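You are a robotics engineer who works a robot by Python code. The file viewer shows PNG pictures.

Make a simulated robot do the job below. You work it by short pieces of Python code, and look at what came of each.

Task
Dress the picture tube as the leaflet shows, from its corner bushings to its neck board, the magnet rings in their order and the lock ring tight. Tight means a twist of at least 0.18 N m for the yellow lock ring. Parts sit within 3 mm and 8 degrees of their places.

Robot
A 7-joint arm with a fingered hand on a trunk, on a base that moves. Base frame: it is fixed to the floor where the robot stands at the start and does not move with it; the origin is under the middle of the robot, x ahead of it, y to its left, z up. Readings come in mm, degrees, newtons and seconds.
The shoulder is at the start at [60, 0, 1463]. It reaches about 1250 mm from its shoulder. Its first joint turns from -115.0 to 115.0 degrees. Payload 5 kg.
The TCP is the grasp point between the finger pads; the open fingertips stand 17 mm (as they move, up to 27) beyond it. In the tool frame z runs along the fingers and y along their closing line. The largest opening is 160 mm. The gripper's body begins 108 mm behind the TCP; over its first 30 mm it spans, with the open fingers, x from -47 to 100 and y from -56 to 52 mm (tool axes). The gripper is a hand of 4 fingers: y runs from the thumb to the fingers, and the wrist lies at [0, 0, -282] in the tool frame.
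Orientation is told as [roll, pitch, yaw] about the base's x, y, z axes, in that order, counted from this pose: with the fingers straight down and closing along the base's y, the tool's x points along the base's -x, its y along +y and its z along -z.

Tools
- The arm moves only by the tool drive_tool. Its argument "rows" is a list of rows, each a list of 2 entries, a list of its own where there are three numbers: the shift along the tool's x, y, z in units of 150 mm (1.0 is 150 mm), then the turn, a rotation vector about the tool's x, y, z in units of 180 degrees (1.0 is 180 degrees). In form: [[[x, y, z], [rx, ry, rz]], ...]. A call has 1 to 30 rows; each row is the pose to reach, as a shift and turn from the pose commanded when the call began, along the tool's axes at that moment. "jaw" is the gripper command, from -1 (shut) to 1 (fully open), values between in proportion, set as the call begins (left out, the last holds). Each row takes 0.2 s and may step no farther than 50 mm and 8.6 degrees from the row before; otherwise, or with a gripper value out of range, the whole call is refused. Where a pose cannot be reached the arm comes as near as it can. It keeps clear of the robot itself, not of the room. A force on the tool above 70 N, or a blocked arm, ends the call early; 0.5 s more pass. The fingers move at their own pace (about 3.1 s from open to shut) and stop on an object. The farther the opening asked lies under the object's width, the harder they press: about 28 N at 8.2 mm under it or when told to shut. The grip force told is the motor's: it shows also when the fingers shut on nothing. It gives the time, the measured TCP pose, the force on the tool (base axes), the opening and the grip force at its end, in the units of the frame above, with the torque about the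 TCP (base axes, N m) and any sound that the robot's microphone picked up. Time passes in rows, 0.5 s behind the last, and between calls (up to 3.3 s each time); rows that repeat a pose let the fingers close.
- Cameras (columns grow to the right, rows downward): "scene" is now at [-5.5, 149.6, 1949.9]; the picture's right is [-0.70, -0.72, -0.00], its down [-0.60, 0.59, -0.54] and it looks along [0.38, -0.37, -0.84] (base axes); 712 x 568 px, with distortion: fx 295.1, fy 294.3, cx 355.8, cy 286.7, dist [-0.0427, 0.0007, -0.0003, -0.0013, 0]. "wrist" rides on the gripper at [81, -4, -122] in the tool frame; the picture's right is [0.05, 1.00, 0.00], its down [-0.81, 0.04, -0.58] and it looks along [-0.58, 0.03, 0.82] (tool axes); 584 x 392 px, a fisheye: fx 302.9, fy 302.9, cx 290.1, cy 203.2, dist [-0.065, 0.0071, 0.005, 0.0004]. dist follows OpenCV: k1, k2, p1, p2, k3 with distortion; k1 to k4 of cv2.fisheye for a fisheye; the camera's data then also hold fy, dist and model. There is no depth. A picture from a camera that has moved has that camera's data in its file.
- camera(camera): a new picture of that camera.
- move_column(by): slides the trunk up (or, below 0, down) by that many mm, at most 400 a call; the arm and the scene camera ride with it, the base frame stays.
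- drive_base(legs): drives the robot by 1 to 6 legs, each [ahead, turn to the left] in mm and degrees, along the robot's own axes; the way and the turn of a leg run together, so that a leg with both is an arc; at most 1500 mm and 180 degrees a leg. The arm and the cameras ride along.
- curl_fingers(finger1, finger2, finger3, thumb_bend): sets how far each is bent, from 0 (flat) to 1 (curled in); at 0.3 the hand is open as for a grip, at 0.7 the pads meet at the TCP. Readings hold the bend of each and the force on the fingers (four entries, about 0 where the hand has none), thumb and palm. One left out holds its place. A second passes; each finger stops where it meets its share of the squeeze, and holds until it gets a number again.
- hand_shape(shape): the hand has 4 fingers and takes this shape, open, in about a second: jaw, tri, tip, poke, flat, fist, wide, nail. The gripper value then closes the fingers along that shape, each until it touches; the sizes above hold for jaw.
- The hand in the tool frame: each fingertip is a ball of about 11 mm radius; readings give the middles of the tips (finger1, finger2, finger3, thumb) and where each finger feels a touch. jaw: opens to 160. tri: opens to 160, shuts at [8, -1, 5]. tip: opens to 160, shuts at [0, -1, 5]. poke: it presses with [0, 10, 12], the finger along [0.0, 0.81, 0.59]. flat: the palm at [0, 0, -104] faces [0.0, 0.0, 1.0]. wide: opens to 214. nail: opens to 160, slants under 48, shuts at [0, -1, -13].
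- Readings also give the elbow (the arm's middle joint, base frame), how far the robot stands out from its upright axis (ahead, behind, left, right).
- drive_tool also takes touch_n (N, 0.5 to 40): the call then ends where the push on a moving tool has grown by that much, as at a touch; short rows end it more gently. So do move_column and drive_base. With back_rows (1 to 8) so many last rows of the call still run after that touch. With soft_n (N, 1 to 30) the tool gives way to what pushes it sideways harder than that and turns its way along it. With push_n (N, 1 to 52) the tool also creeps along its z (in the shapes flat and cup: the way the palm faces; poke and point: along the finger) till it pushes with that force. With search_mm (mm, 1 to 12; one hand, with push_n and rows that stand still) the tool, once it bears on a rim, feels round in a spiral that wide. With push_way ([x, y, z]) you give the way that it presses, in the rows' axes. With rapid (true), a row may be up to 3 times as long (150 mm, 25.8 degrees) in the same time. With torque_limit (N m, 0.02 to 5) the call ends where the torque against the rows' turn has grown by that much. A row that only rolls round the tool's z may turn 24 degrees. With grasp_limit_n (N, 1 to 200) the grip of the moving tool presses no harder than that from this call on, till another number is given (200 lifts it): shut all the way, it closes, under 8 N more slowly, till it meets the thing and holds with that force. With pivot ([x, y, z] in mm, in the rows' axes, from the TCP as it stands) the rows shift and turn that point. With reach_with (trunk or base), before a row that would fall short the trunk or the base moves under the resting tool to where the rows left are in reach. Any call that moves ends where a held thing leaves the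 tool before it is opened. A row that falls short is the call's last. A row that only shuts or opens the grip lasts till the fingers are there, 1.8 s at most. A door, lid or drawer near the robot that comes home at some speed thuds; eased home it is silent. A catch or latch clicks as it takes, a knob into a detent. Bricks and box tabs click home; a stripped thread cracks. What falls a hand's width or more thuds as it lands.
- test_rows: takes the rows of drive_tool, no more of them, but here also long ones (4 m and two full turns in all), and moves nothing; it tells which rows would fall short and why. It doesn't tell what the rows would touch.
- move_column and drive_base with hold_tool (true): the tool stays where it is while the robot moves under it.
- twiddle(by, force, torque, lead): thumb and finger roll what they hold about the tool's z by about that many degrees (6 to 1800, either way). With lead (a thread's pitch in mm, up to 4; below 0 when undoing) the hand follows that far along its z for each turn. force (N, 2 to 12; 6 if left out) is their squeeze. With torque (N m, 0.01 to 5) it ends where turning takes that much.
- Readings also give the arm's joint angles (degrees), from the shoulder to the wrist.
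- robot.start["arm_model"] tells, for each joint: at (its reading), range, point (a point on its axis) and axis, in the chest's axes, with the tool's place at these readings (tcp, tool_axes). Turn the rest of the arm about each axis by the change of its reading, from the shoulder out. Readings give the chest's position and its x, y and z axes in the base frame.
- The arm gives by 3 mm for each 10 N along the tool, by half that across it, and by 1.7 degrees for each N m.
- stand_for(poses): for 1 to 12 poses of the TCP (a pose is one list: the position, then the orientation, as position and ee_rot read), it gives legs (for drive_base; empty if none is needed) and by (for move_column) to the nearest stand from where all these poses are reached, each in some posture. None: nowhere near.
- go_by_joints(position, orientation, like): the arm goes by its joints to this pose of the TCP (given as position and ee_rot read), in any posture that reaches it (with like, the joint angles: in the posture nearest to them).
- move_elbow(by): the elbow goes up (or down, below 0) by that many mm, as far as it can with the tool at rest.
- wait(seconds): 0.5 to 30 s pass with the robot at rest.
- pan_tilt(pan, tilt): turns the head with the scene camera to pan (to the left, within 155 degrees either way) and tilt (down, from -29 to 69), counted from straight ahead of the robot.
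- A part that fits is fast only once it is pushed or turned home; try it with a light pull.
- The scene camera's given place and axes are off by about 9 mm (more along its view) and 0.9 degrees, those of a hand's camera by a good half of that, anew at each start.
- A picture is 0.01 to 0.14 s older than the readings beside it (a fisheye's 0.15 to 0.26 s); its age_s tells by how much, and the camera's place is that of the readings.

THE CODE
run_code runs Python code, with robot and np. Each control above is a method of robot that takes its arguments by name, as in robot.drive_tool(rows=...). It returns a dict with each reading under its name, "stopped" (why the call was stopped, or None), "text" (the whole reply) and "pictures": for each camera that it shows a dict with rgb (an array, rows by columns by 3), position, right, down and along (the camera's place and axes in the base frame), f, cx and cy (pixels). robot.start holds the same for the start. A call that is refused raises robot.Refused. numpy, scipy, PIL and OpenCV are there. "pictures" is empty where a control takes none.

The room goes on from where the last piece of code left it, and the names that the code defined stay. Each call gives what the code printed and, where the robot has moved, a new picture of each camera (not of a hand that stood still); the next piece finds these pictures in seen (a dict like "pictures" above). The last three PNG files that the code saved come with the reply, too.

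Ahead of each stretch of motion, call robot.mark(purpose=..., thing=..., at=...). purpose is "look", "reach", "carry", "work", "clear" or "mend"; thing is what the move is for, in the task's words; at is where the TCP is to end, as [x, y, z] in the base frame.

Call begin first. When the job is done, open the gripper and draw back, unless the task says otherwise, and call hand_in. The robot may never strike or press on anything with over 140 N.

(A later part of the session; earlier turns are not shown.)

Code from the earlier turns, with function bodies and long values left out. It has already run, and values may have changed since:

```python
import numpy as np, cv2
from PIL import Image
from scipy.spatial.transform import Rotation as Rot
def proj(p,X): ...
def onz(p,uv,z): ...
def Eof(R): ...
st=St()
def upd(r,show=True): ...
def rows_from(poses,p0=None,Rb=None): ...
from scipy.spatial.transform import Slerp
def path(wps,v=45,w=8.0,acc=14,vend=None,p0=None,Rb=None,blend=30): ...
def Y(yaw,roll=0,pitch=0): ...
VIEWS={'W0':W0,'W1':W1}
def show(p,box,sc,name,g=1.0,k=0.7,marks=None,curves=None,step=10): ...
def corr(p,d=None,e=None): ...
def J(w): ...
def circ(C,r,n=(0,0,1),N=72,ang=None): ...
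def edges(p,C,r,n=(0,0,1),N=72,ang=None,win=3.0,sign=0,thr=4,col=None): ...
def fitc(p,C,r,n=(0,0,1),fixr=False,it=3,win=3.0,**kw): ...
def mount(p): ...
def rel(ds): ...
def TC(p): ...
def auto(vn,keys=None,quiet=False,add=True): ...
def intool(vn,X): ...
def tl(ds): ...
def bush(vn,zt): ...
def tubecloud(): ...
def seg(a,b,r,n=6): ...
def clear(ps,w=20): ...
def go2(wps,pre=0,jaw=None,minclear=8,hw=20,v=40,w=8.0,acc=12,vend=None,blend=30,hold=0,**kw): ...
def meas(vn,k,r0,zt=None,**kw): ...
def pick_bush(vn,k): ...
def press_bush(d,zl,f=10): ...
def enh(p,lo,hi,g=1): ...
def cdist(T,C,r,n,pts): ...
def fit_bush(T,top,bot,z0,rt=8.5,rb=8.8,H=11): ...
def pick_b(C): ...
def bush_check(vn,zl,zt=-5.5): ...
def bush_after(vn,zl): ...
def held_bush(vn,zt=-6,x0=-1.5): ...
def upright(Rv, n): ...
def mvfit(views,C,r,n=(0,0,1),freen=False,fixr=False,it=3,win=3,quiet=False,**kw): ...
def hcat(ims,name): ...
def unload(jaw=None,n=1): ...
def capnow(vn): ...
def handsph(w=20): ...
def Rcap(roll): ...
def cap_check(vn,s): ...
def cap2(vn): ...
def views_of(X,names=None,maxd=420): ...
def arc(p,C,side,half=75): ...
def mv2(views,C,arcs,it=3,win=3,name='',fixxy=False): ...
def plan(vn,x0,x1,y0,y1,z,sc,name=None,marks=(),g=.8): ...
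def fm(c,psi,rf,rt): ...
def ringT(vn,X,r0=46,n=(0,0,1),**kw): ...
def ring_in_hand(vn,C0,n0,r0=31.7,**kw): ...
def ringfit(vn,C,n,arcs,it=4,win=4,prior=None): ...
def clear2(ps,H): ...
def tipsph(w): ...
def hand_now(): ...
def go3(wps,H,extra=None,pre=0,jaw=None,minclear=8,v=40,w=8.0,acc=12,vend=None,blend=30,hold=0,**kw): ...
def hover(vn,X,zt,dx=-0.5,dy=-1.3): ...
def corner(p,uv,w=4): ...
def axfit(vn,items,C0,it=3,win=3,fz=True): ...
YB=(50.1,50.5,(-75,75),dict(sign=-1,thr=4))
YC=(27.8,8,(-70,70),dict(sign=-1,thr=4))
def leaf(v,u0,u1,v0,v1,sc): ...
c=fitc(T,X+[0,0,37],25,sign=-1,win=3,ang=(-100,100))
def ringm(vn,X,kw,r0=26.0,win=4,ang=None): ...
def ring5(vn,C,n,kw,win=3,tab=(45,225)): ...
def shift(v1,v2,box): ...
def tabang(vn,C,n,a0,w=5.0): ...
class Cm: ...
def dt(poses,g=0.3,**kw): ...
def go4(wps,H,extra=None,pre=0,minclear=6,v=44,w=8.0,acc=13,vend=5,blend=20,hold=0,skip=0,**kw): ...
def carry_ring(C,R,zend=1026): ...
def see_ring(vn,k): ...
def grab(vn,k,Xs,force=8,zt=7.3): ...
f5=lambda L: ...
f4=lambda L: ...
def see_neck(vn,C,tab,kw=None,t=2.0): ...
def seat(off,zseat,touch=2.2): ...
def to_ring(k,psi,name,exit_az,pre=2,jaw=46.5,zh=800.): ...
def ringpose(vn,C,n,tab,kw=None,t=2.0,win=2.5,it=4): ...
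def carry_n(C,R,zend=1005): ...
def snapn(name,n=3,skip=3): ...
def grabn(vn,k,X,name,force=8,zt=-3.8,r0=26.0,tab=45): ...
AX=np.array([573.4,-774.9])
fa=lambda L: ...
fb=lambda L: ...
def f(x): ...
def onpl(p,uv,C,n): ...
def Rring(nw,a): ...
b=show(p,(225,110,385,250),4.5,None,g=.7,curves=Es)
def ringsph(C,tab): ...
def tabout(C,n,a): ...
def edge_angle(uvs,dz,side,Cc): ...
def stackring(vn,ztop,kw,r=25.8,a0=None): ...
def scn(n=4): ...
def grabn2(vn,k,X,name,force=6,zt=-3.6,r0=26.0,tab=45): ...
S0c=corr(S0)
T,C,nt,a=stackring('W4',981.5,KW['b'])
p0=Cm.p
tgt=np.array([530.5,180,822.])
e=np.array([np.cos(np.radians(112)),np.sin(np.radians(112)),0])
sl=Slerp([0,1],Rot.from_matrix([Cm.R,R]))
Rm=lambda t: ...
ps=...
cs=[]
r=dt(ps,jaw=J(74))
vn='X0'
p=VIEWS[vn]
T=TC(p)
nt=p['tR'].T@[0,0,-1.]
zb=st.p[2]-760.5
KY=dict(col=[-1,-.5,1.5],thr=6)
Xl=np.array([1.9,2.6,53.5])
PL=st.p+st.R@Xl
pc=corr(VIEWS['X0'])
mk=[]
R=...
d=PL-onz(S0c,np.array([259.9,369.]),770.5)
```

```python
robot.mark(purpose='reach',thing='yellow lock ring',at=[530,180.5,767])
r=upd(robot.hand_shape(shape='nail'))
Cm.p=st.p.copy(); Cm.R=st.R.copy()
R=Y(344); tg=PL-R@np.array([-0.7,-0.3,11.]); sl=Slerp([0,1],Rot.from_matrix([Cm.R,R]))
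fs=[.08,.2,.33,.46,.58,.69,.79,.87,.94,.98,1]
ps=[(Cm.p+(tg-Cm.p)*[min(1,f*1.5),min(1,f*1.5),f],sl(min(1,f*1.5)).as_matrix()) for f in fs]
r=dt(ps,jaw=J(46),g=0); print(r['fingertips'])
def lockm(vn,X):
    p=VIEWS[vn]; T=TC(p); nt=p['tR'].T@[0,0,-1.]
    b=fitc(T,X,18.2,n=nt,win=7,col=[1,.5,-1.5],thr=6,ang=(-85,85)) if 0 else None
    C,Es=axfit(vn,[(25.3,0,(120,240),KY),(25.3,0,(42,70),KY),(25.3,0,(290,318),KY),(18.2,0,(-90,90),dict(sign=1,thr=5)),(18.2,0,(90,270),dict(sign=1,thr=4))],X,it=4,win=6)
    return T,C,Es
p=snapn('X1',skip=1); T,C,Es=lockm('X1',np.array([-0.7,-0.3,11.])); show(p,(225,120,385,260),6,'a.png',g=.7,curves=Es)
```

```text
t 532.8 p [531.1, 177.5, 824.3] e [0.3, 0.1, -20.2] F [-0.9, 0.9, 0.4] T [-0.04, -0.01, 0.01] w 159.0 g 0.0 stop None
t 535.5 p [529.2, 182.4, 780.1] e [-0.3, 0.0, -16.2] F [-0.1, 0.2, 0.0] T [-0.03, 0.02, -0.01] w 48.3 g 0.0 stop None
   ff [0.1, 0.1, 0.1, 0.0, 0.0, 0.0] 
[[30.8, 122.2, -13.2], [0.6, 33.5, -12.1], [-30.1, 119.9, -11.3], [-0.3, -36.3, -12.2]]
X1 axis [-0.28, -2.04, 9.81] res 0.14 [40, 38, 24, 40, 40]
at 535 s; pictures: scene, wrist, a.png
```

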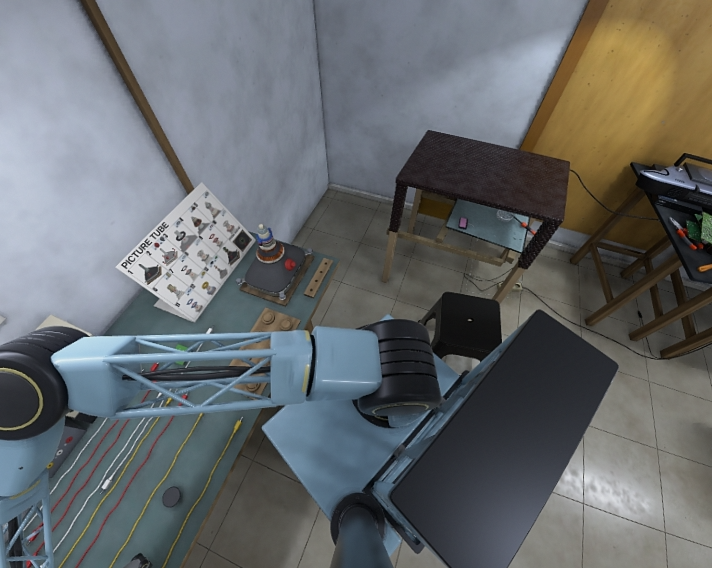

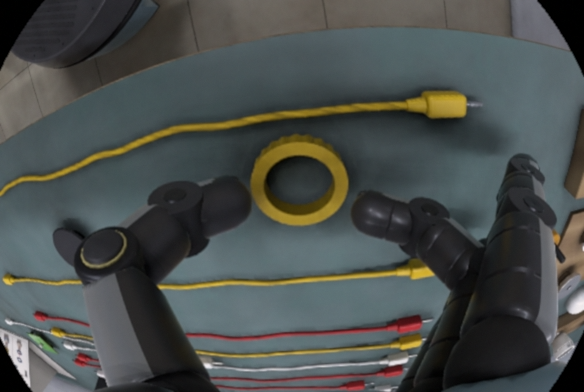

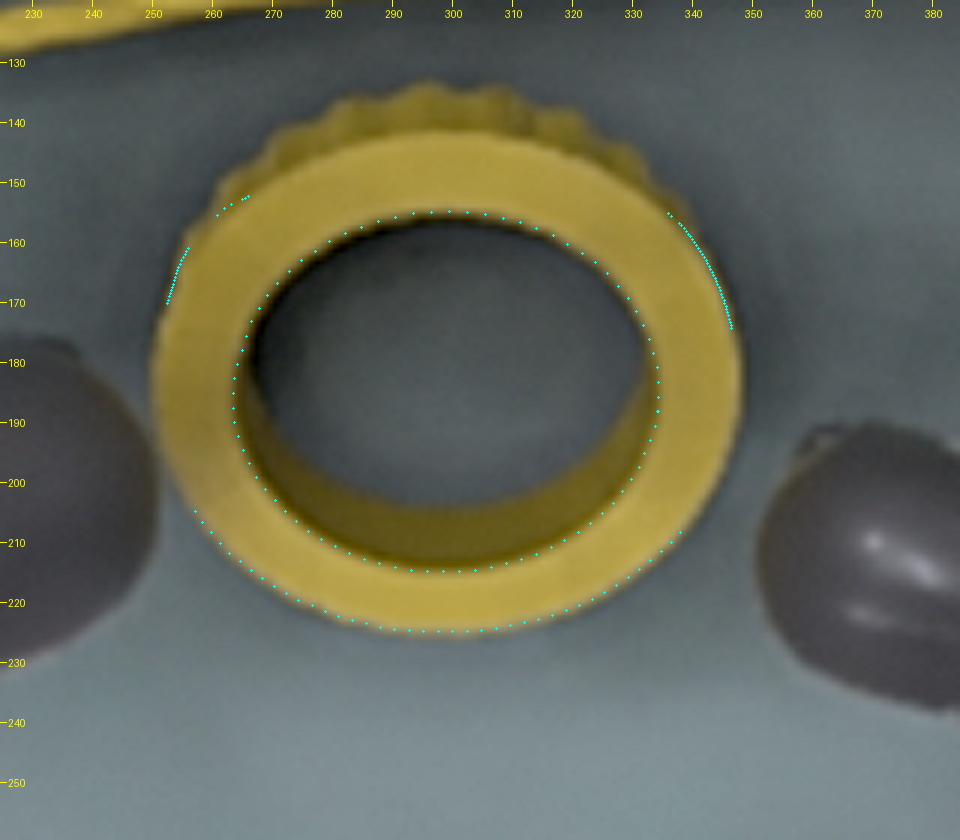

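```python
d=np.array([0.3,-1.1,0])
r=dt([(Cm.p+Cm.R@(d*f+[0,0,z]),Cm.R) for f,z in ((.8,5),(1,10),(1,12.5),(1,13.5))],g=0); print(r['fingertips'])
p=snapn('X2',skip=1); T,C,Es=lockm('X2',np.array([-0.7,-0.5,-3.8])); show(p,(225,130,385,270),6,'a.png',g=.7,curves=Es)
```

```text
t 536.7 p [527.2, 180.8, 767.8] e [-0.3, 0.0, -16.2] F [-0.6, -0.5, -0.5] T [0.03, 0.0, 0.02] w 47.4 g 0.1 stop None
   ff [0.0, 0.0, 0.1, 0.0, 0.1, 0.0] 
[[30.2, 121.2, -10.8], [-0.3, 32.6, -10.7], [-29.9, 123.8, -14.7], [0.2, -36.2, -13.4]]
X2 axis [-0.58, -0.08, -3.1] res 0.11 [40, 39, 25, 40, 40]
at 537 s; pictures: scene, wrist, a.png
```

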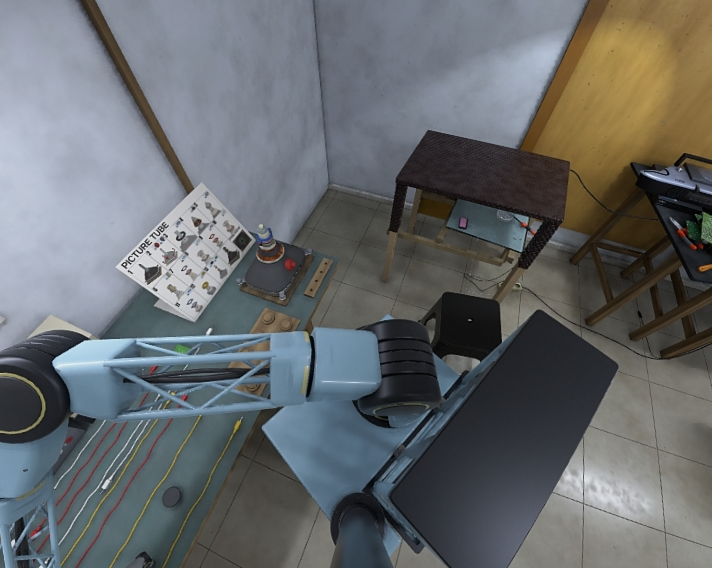

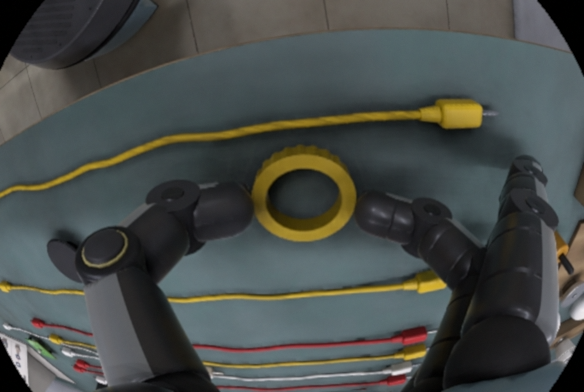

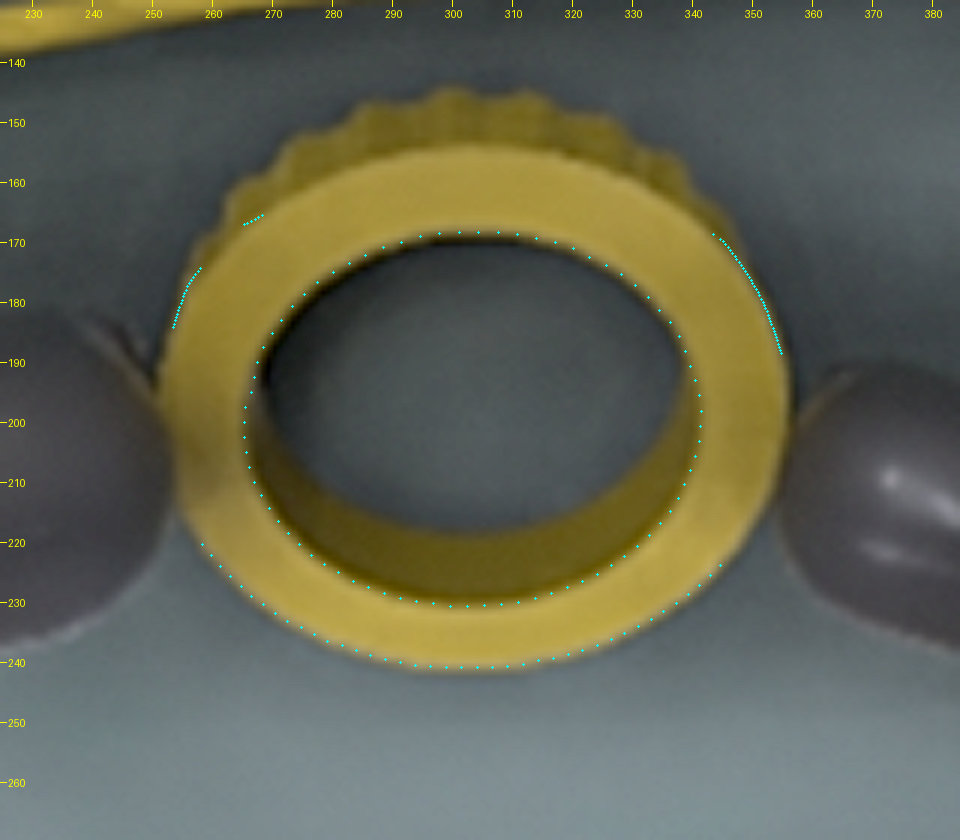

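```python
r=dt([(Cm.p+[0,0,-z],Cm.R) for z in (.8,1.4,1.8,1.8)],jaw=-1,grasp_limit_n=7,g=0); print(r['fingertips'],r['touch'])
p=snapn('X3',skip=1); T,C,Es=lockm('X3',np.array([-0.7,-0.5,-3.3]))
assert r['finger forces'][1]>2 and r['grip_width']>36.5 and C[2]<-2.0
robot.mark(purpose='carry',thing='yellow lock ring',at=[573,-774,1000])
r=dt([(Cm.p+[0,0,z],Cm.R) for z in (2,5,9,14)],g=0); print(r['fingertips'],r['touch'])
p=snapn('X4',skip=1); T,C,Es=lockm('X4',C)
def lockpose(vn,C):
    return ringfit(vn,C,[0,0,1],[(25.3,0,(120,240),KY),(25.3,0,(-45,45),dict(sign=-1,thr=2)),(18.2,0,(-90,90),dict(sign=1,thr=5)),(18.2,0,(90,270),dict(sign=1,thr=4)),(18.2,10,(130,230),dict(col=[1,.5,-1.5],thr=4))],win=2.5)
T,C,n,Es=lockpose('X4',C)
show(p,(225,130,385,270),6,'a.png',g=.7,curves=Es)
```

```text
t 538.6 p [528.3, 182.8, 767.0] e [0.5, -0.2, -15.8] F [1.7, 0.9, 5.9] T [0.51, -0.12, -0.08] w 38.9 g 7.2 stop None
   ff [2.1, 6.8, 2.9, 0.1, 6.4, 0.1] 
[[29.6, 106.4, -0.5], [0.4, 30.0, -11.7], [-29.7, 103.3, -0.1], [1.2, -34.9, -13.1]] [[30.7, 105.8, 8.7], [-3.9, 24.4, -2.1], [-30.6, 103.2, 8.7], [4.1, -25.9, -1.0]]
X3 axis [-0.14, -0.38, -3.6] res 0.14 [40, 40, 26, 40, 40]
t 539.9 p [527.9, 181.0, 779.1] e [0.0, -0.2, -15.8] F [-1.2, 0.1, -0.4] T [0.02, 0.0, 0.03] w 38.6 g 7.1 stop None
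   ff [0.0, 7.4, 0.0, 0.0, 7.3, 0.0] 
[[30.6, 97.5, 2.5], [0.1, 30.9, -10.9], [-30.0, 97.4, 3.5], [1.2, -34.9, -13.1]] [None, [-4.6, 25.2, -1.4], None, [4.5, -24.6, -1.1]]
X4 axis [0.48, -0.28, -4.63] res 0.26 [40, 34, 20, 36, 37]
X4 [-0.4  0.1 -3.1] [-0.027, -0.019, 1.0] 0.1 [30, 30, 28, 28, 30]
at 540 s; pictures: scene, wrist, a.png
```

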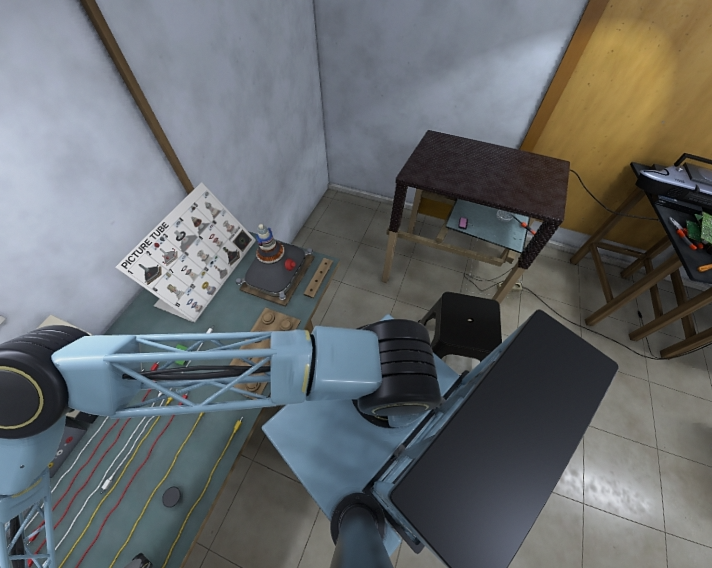

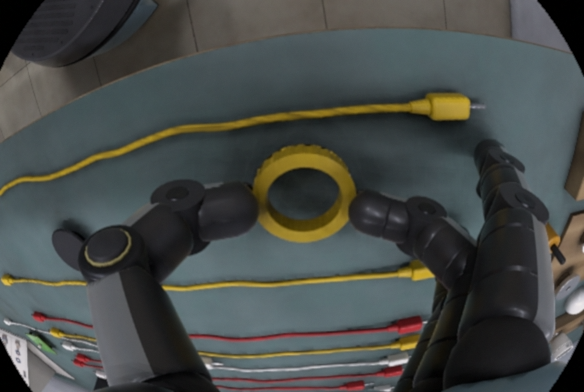

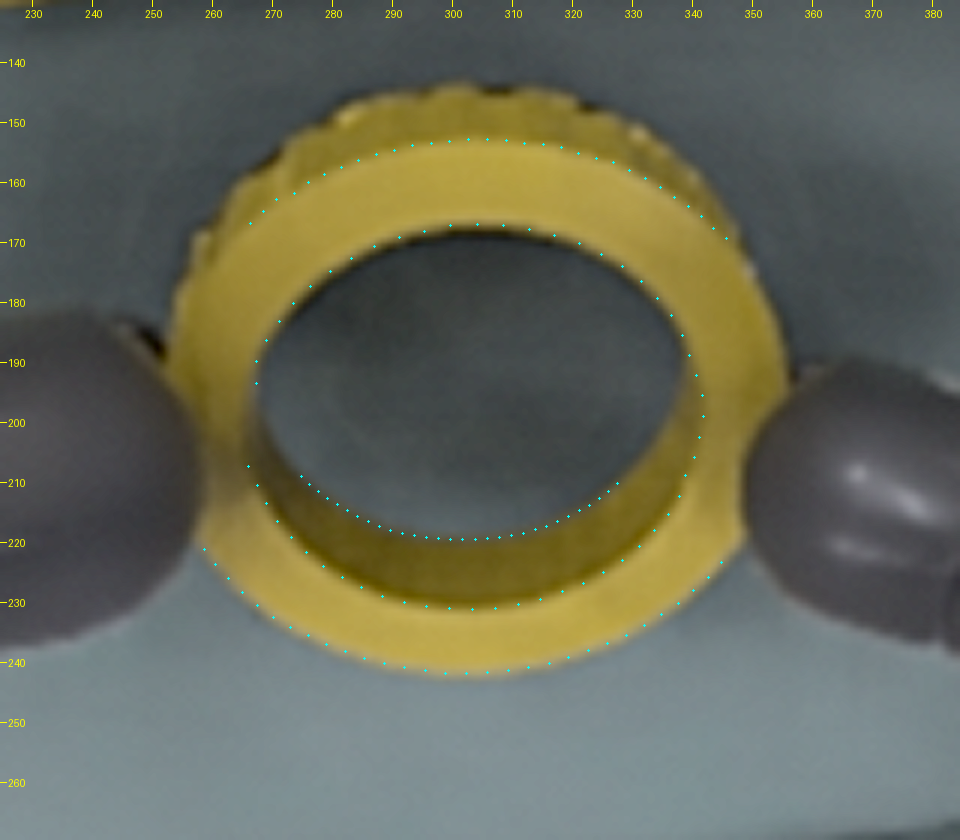

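```python
CL,nL=C.copy(),n/np.linalg.norm(n)
R=upright(Y(430),nL*[.7,.7,1]/np.linalg.norm(nL*[.7,.7,1])); print(Eof(R), R@nL)
Cb=CL+nL*10
xy=AX-(R@Cb)[:2]; p0=Cm.p; u=(p0[:2]-xy); u/=np.linalg.norm(u)
sl=Slerp([0,1],Rot.from_matrix([Cm.R,R])); Rm=lambda t:sl(t).as_matrix()
wps=[(p0+[0,-4,40],Cm.R),(np.r_[xy+u*620,900],Rm(.35)),(np.r_[xy+u*120,1034],Rm(.97)),(np.r_[xy+u*26,1052],R),(np.r_[xy,1046],R),(np.r_[xy,1012],R)]
ps=path(wps,v=44,acc=9,vend=5,blend=13,p0=Cm.p,Rb=Cm.R); print(len(ps))
print(robot.test_rows(rows=rows_from(ps[::2]+[ps[-1]]))['text'])
MRl=np.c_[np.vstack([circ(CL+[0,0,3],22,N=20),circ(CL+[0,0,7],22,N=20)]),np.full(40,4.)]
print(clear2(ps,hand_now()),clear2(ps[:-4],MRl))
```

```text
[ 0.8  1.1 70. ] [ 0.  0. -1.]
29
every row is in reach
fingertips at the last pose, as now bent (base frame): [[471.0, -769.0, 1014.0], [545.0, -764.0, 1027.0], [492.0, -713.0, 1013.0], [607.0, -786.0, 1028.0]]
(np.float64(6.2), 28, [0.0, 30.0, -12.0, 11.0]) (np.float64(20.7), 24, [20.0, -7.0, 4.0, 4.0])
at 540 s; pictures: scene, wrist
```

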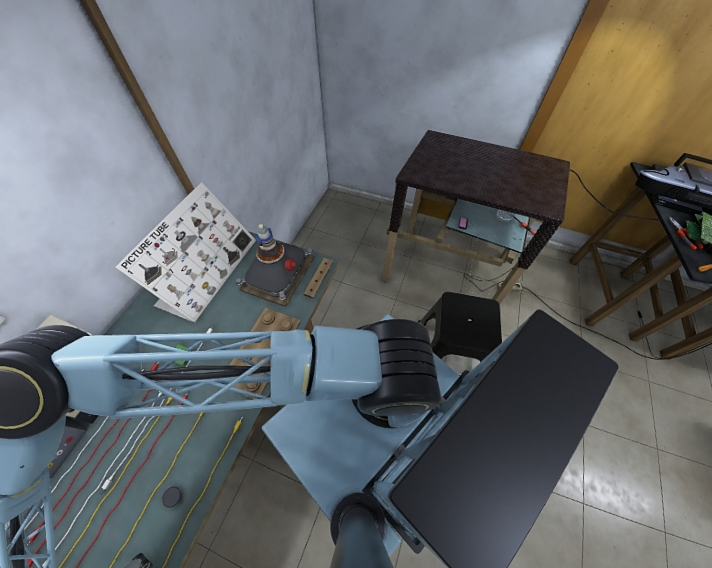

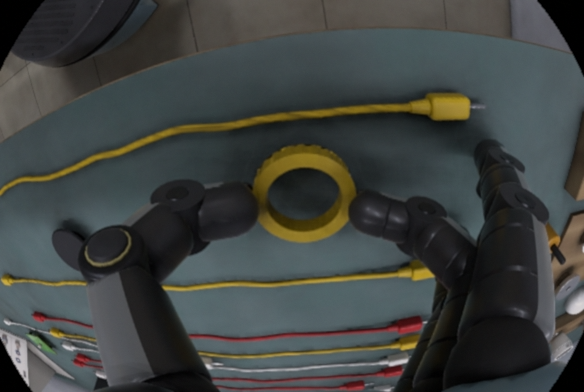

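```python
wps[-1]=(np.r_[xy,1019],R)
r=go4(wps,hand_now(),MRl,v=44,acc=9,vend=5,blend=13,skip=3); print(r['joint angles'],r['fingertips'],r['text'].split('joints allow')[1][:60])
def see_lock(vn,C):
    p=snapn(vn); T=TC(p); nt=st.R.T@[0,0,-1.]
    T,C2,n2,Es2=ringfit(vn,C,nL/nL[2],[(25.3,0,(120,150),KY),(25.3,0,(210,240),KY),(25.3,0,(-45,45),dict(sign=-1,thr=2)),(18.2,0,(-90,90),dict(col=[1,.5,-1.5],thr=5)),(18.2,0,(95,130),dict(sign=1,thr=4)),(18.2,0,(230,265),dict(sign=1,thr=4))],win=2.5)
    Ca,Es=axfit(vn,[YB,YC],[*(st.R.T@np.r_[AX-st.p[:2],942-st.p[2]])[:2],st.p[2]-942.3],fz=False)
    Cb=C2+10*n2/np.linalg.norm(n2); Cs=Ca-nt*(Ca[2]-Cb[2])/nt[2]; off=Cs-Cb
    print('axis at ring bottom',Cs.round(2),'offset',off.round(2).tolist(),'axis in readings',(st.p+st.R@Cs).round(1),'vertical',nt.round(3))
    show(p,(225,90,385,265),6,'a.png',g=.7,curves=[proj(T,circ(C2,25.3,n2)),proj(T,circ(C2,18.2,n2))]+Es); return C2,n2,off
C2,n2,off=see_lock('X5',CL)
```

```text
rows 29 clear (np.float64(33.5), 51, [0.0, -32.0, -14.0, 13.0]) (np.float64(19.2), 25, [17.0, -13.0, 4.0, 4.0])
t 546.2 p [575.0, -772.5, 1021.8] e [0.6, 1.1, 70.1] F [-0.2, 0.4, -0.1] T [0.02, 0.0, 0.02] w 38.4 g 6.9 stop None
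   ff [0.0, 6.7, 0.0, 0.0, 6.7, 0.0] 
[55.3, 59.7, 73.3, 105.1, -63.6, 69.3, -149.9] [[29.7, 94.7, 3.9], [-0.7, 30.5, -11.1], [-30.9, 95.9, 4.2], [0.0, -33.6, -14.6]]  a turn about the tool's z of: [360.0, -30.0]
trunk travel l
X5 [-0.   0.1 -4.6] [-0.057, -0.027, 1.0] 0.18 [30, 30, 30, 29, 30, 30]
X5 axis [0.77, 2.08, 79.5] res 0.22 [40, 40]
axis at ring bottom [2.2 2.9 5.3] offset [2.79, 3.03, -0.0] axis in readings [ 571.5 -773.7 1016.5] vertical [-0. -0.  1.]
at 546 s; pictures: scene, wrist, a.png
```

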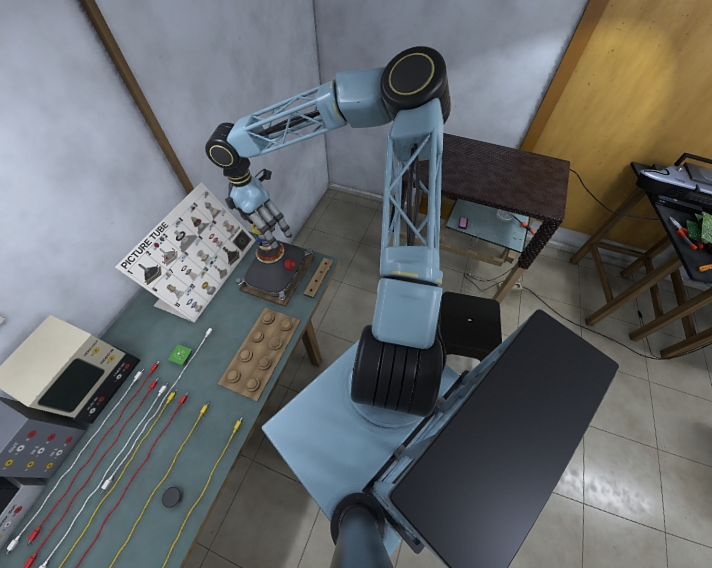

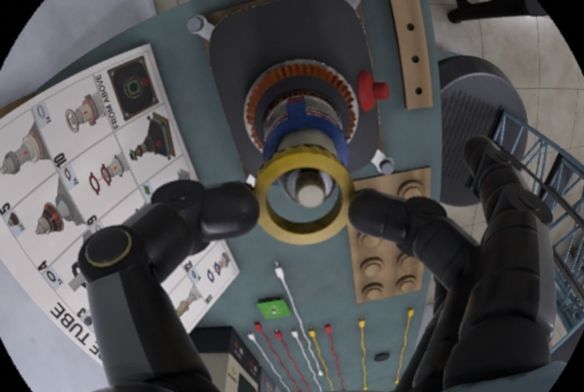

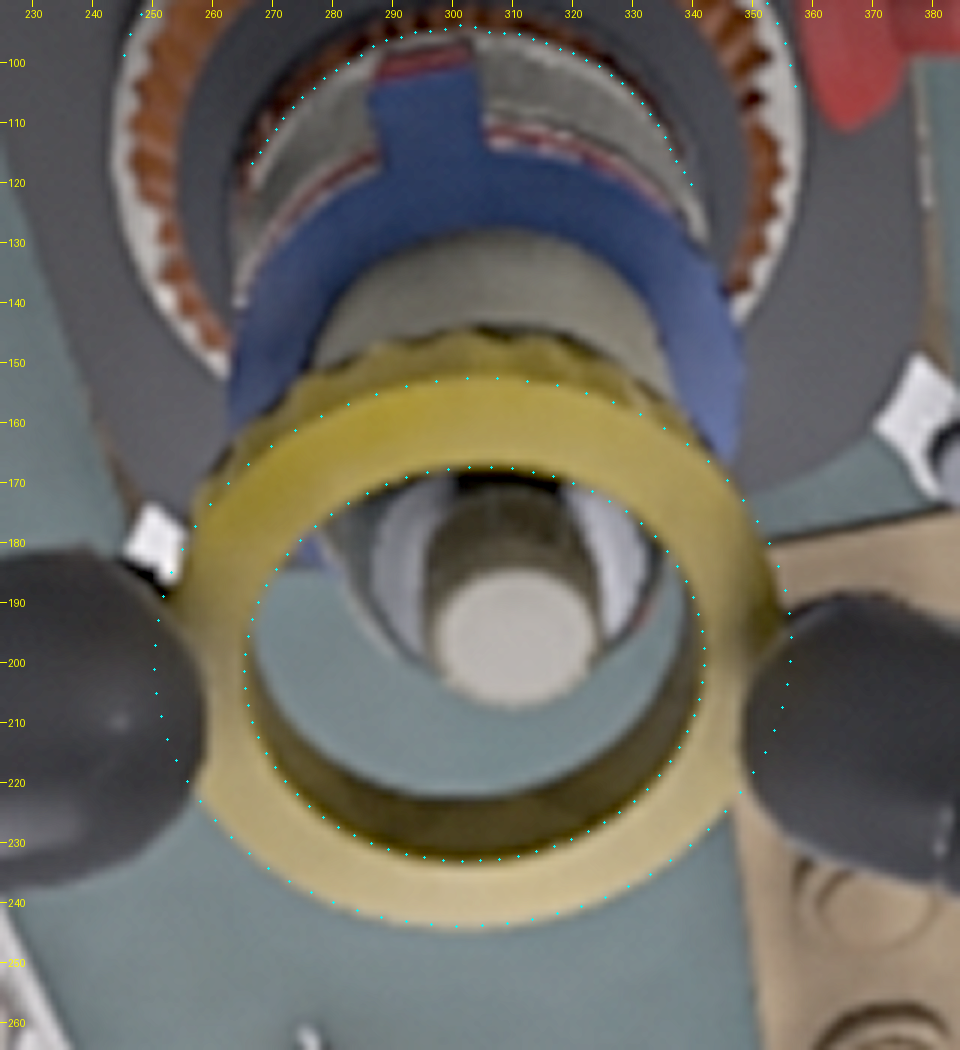

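```python
ARL=[(25.3,0,(120,240),dict(col=[-1,-.5,1.5],thr=5)),(25.3,0,(-45,45),dict(thr=2)),(18.2,0,(-70,70),dict(col=[1,.5,-1.5],thr=5)),(18.2,0,(110,250),dict(sign=1,thr=4)),(18.2,10,(125,235),dict(sign=-1,thr=4))]
T,C2,n2,Es=ringfit('X5',CL,nL/nL[2],ARL,win=2.5)
n2/=np.linalg.norm(n2); nt=st.R.T@[0,0,-1.]; print(nt.round(3).tolist())
Cp,Ep=axfit('X5',[(7.2,0,(0,360),dict(sign=-1,thr=5))],np.array([3.,3,-2]),fz=False); print(Cp)
a=fitc(T,Cp,7.2,n=nt,sign=-1,thr=5); print(a[:3])
show(VIEWS['X5'],(245,135,365,255),8,'a.png',g=.7,curves=Es+[a[3]])
```

```text
X5 [-0.2  0.1 -4.4] [-0.07, -0.035, 1.0] 0.15 [30, 30, 30, 30, 30]
[-0.019, -0.01, 1.0]
X5 axis [3.07, 4.04, -2.0] res 0.43 [19]
[ 3.1  4.  -2. ]
(array([ 2. ,  3.1, -2. ]), np.float64(6.169538657677474), np.float64(0.053553993282111634))
at 546 s; pictures: a.png
```

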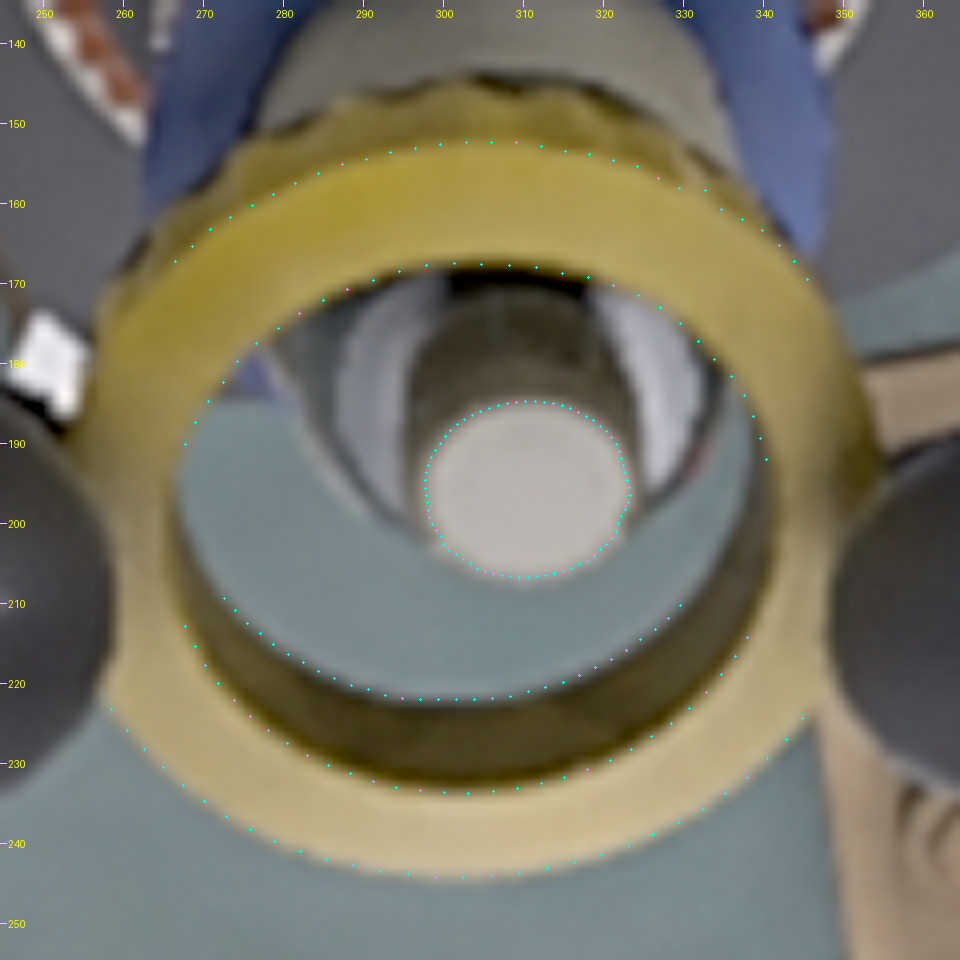

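```python
nc=np.array([-0.052,-0.03,1]); nc/=np.linalg.norm(nc)
R=upright(Y(430),nc); Cb=C2+10*n2
axr=(st.p+st.R@np.array([2.1,3.0,0]))[:2]
now=(st.p+st.R@Cb); want=np.r_[now[:2]+0.75*(axr-now[:2]),1002.8]
dP=(want-R@Cb)-st.p; print(dP)
dR=st.R.T@R; Rn=Cm.R@dR; sl=Slerp([0,1],Rot.from_matrix([Cm.R,Rn]))
dP[2]=1002.8-(R@Cb)[2]-Cm.p[2]+0.3
ps=[(Cm.p+dP*[a,a,b],sl(a).as_matrix()) for a,b in ((.45,.1),(.85,.3),(1,.6),(1,.87),(1,1))]
r=dt(ps,touch_n=2.5,g=0)
nL=n2.copy(); CL=C2.copy()
C2,n2,off=see_lock('X6',CL); print((st.R.T@[0,0,-1.]).round(3).tolist())
```

```text
[ -2.8  -1.1 -13.4]
t 547.7 p [573.5, -774.9, 1010.7] e [1.7, 3.0, 70.1] F [0.0, -0.3, -0.4] T [0.02, -0.01, 0.02] w 38.4 g 7.2 stop None
   ff [0.0, 6.6, 0.0, 0.1, 6.8, 0.1] 
X6 [-0.2  0.1 -4.4] [-0.058, -0.026, 1.0] 0.17 [30, 30, 30, 29, 30, 30]
X6 axis [-4.16, -0.87, 68.4] res 0.22 [40, 40]
axis at ring bottom [-0.9  1.   5.5] offset [-0.12, 1.13, 0.0] axis in readings [ 572.6 -774.  1005.1] vertical [-0.1 -0.   1. ]
[-0.052, -0.03, 0.998]
at 548 s; pictures: scene, wrist, a.png
```

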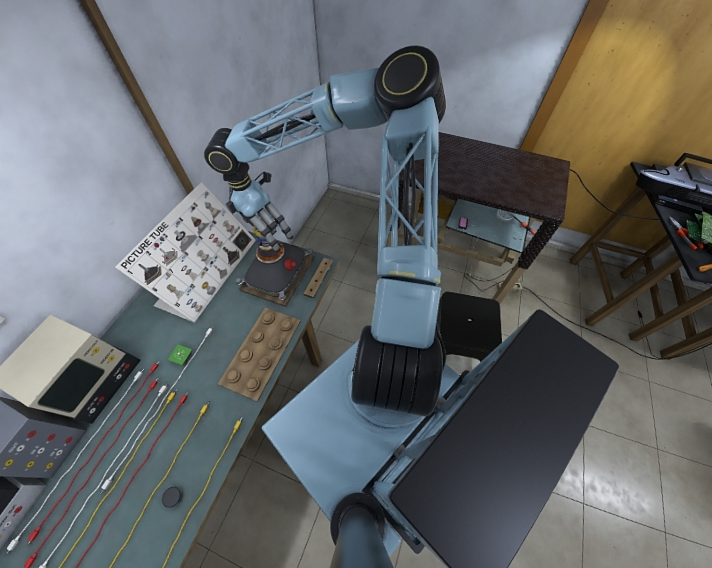

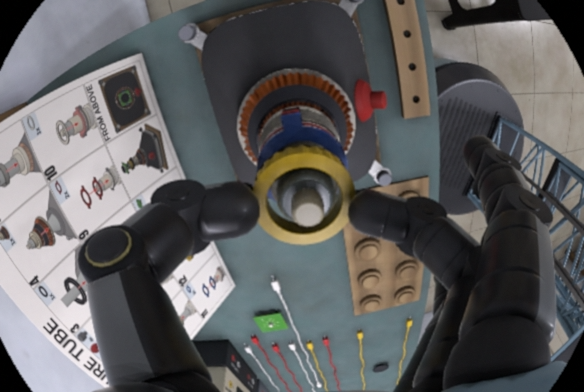

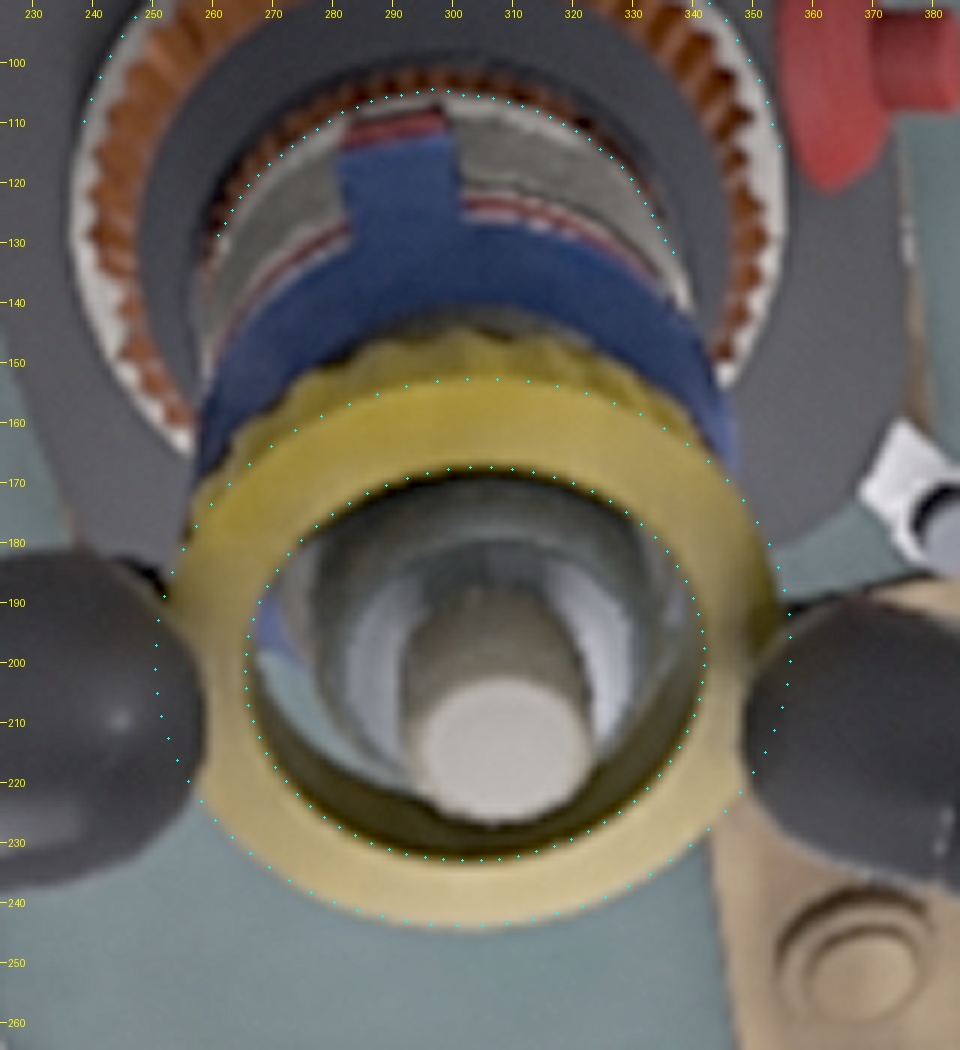

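```python
d=st.R@[-0.1,0.8,0]; d[2]=0
zs=[1,3,5,7,9,11,13,15,17,19,21,23,24.5]
r=dt([(Cm.p+d+[0,0,-z],Cm.R) for z in zs],touch_n=2.2,g=0); print(r['fingertips'])
C2,n2,off=see_lock('X7',CL)
```

```text
t 549.8 p [572.0, -775.0, 998.9] e [1.6, 3.1, 70.2] F [0.4, -0.7, -0.1] T [-0.02, -0.05, 0.01] w 38.6 g 7.1 stop stopped in row 8: the force on the tool changed by as much as was asked; the commanded pose now lies on the row's line, as far along as the tool got
   ff [0.0, 6.8, 0.1, 0.1, 6.5, 0.0] 
[[29.7, 94.7, 3.9], [-0.7, 30.5, -11.8], [-30.7, 95.6, 5.1], [0.3, -34.0, -13.2]]
X7 [ 0.7 -0.5 -5.2] [0.061, 0.021, 1.0] 0.27 [30, 30, 30, 27, 29, 30]
X7 axis [-3.98, -1.63, 56.6] res 0.19 [40, 40]
axis at ring bottom [-1.2 -0.2  4.7] offset [-2.48, 0.12, 0.0] axis in readings [ 572.4 -774.2  994.1] vertical [-0.1 -0.   1. ]
at 550 s; pictures: scene, wrist, a.png
```

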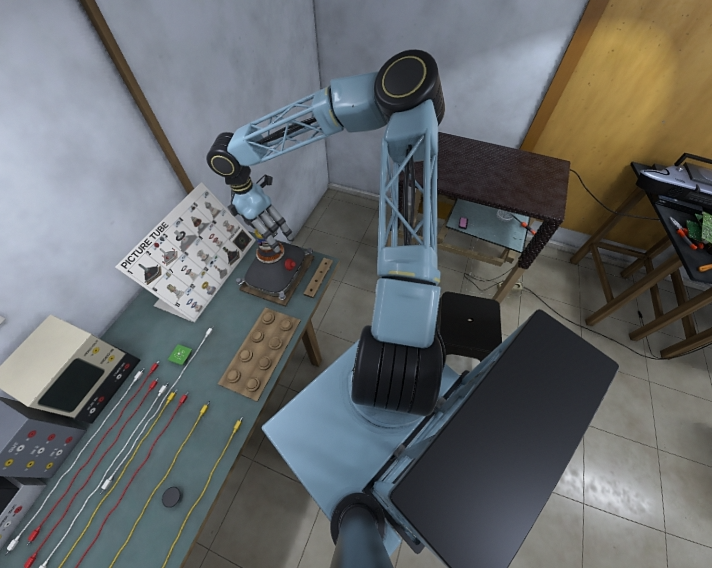

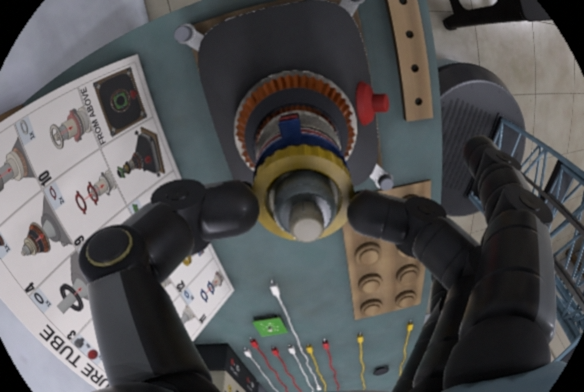

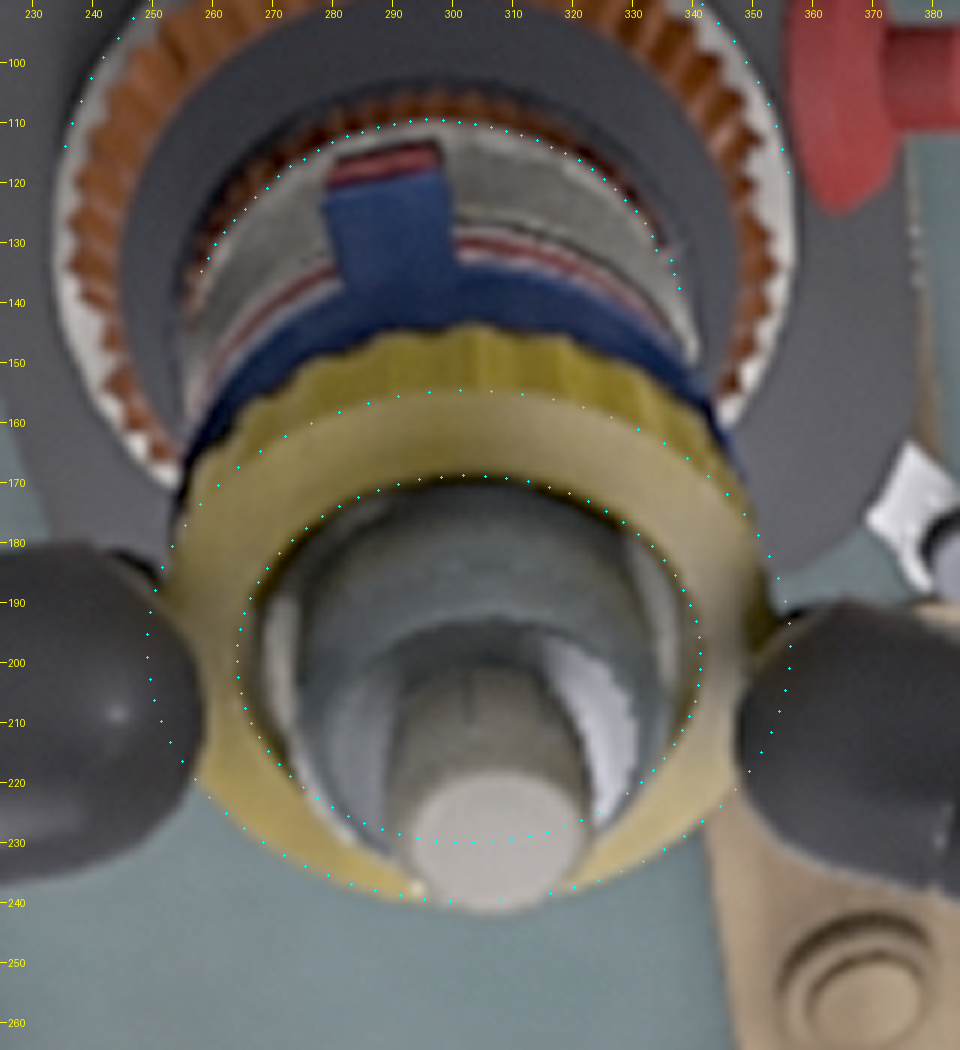

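```python
vn='X7'; p=VIEWS[vn]
AR2=[(25.3,0,(118,160),dict(col=[-1,-.5,1.5],thr=5)),(25.3,0,(200,242),dict(col=[-1,-.5,1.5],thr=5)),(25.3,0,(-50,50),dict(col=[0,0,-1],thr=3)),(18.2,0,(-60,60),dict(sign=1,thr=4)),(18.2,0,(100,140),dict(sign=1,thr=4)),(18.2,0,(220,260),dict(sign=1,thr=4)),(25.8,10,(-50,50),dict(col=[-1,-1,1],thr=4))]
for n0 in ([0.06,0.02,1],[-0.05,-0.03,1],[0,0,1]):
    T,C3,n3,Es=ringfit(vn,[0,0,-4.6],n0,AR2,win=2.5)
nt=st.R.T@[0,0,-1.]
Ca,_=axfit(vn,[YB,YC],[*(st.R.T@np.r_[AX-st.p[:2],942-st.p[2]])[:2],st.p[2]-942.3],fz=False)
I1=show(p,(240,135,365,250),7,None,g=.6,curves=Es); I2=show(p,(240,135,365,250),7,None,g=.6)
I=Image.new('RGB',(1750,805)); I.paste(I1,(0,0)); I.paste(I2,(875,0)); I.save('a.png')
# sleeve top height from the earlier view
for v in ('W4','R8','R9'):
    q=VIEWS[v]; tp,tR=q['tp'],q['tR']; n_=tR.T@[0,0,-1.]
    Cq,_=axfit(v,[YB,YC],[*(tR.T@np.r_[AX-tp[:2],942-tp[2]])[:2],tp[2]-942.3],fz=False)
    Tq=TC(q)
    for zt in (997,998,999,1000):
        E=edges(Tq,Cq-n_*(zt-942.3),17.3,n_,ang=(-50,50),N=30,win=2.5,sign=1,thr=3)
        if len(E): print(v,zt,len(E),np.median(cdist(Tq,Cq-n_*(zt-942.3),17.3,n_,E)).round(2))
```

```text
X7 [-1.5 -0.5 -1.8] [0.001, 0.021, 1.0] 0.33 [30, 30, 28, 30, 22, 27, 30]
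X7 [-1.5 -0.5 -1.8] [0.001, 0.021, 1.0] 0.33 [30, 30, 28, 30, 22, 27, 30]
X7 [-1.5 -0.5 -1.8] [0.001, 0.021, 1.0] 0.33 [30, 30, 28, 30, 22, 27, 30]
X7 axis [-3.98, -1.63, 56.6] res 0.19 [40, 40]
W4 axis [-0.03, -0.29, 37.9] res 0.15 [40, 35]
W4 999 2 -2.07
W4 1000 30 -1.71
R8 axis [1.2, 1.53, 42.3] res 0.14 [40, 35]
R8 999 15 -2.09
R8 1000 30 -1.4
R9 axis [-0.1, 0.64, 36.9] res 0.15 [40, 39]
R9 999 11 -2.16
R9 1000 30 -1.46
at 550 s; pictures: a.png
```

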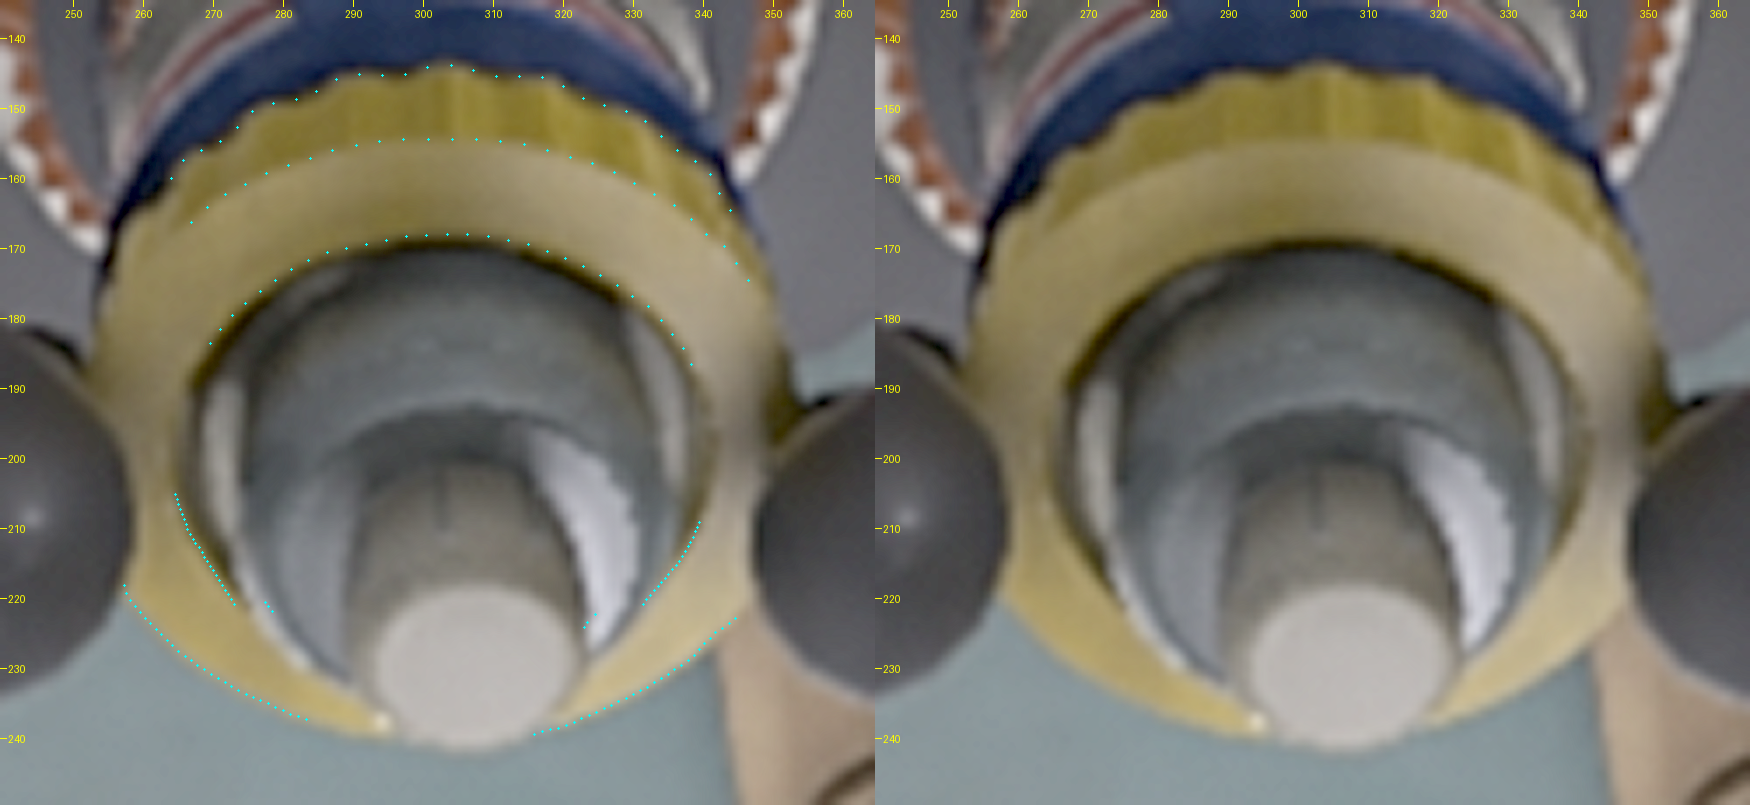

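```python
robot.mark(purpose='work',thing='yellow lock ring',at=[573,-774.5,992])
print(Cm.p,st.p)
c=np.array([-0.88,0.16,-3]); Cm.p=st.p.copy(); Cm.R=st.R.copy(); P=Cm.p+Cm.R@c; R0=Cm.R.copy()
tilt=Rot.from_matrix(Y(430).T@R0).as_rotvec()
ps=[]
angs=np.cumsum([4,7]+[8]*10+[5])
for i,a in enumerate(angs):
    R=Y(430-a)@Rot.from_rotvec(tilt*max(0,1-(i+1)/8)).as_matrix()
    ps.append((P+np.array([0.7,-0.3,0])*a/100-R@c,R))
r=dt(ps,push_n=3,torque_limit=0.15,g=0); print(r['text'])
p=snapn('X8',skip=1); show(p,(225,100,385,265),6,'a.png',g=.7)
```

```text
[ 570.2 -775.3  998.9] [ 572.  -775.   998.9]
t 552.8 p [571.9, -775.1, 995.3] e [1.8, 2.9, 44.0] F [-0.6, -0.9, 3.2] T [0.01, 0.01, 0.03] w 38.7 g 7.2 stop None
   ff [0.0, 7.3, 0.0, 0.0, 7.4, 0.0] 
time_s: 552.8
position: [571.9, -775.1, 995.3]
ee_rot: [1.8, 2.9, 44.0]
ft_force: [-0.6, -0.9, 3.2]
torque: [0.01, 0.01, 0.03]
grip_width: 38.7
grip_force: 7.2
shape: nail
bend: [0.27, 0.64, 0.27, 0.5]
finger forces: [0.0, 7.3, 0.0, 0.0, 7.4, 0.0]
fingertips: [[29.7, 94.7, 3.9], [-0.3, 31.2, -10.9], [-30.7, 95.6, 5.1], [0.2, -32.8, -14.3]]
touch: [-, [-2.9, 24.8, -1.8], -, [-0.4, -23.6, -2.2]]
joint angles: [51.6, 57.1, 66.1, 104.1, -60.2, 65.9, -125.9]
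elbow: [170.7, -792.3, 1469.7]
joints allow a turn about the tool's z of: [360.0, -50.0]
trunk travel left (down, up): [-570.0, 420.0]
robot x, y, heading: [18.7, -341.5, -30.0]
stands out: [795.0, 310.0, 350.0, 409.0]
chest position: [16.2, -343.4, 1214.7]
chest axes: [[0.8666, -0.4991, 0.0002], [0.4991, 0.8666, 0.0002], [-0.0002, -0.0001, 1.0]]
head pan, tilt: [-44.3, 57.6]
at 553 s; pictures: scene, wrist, a.png
```

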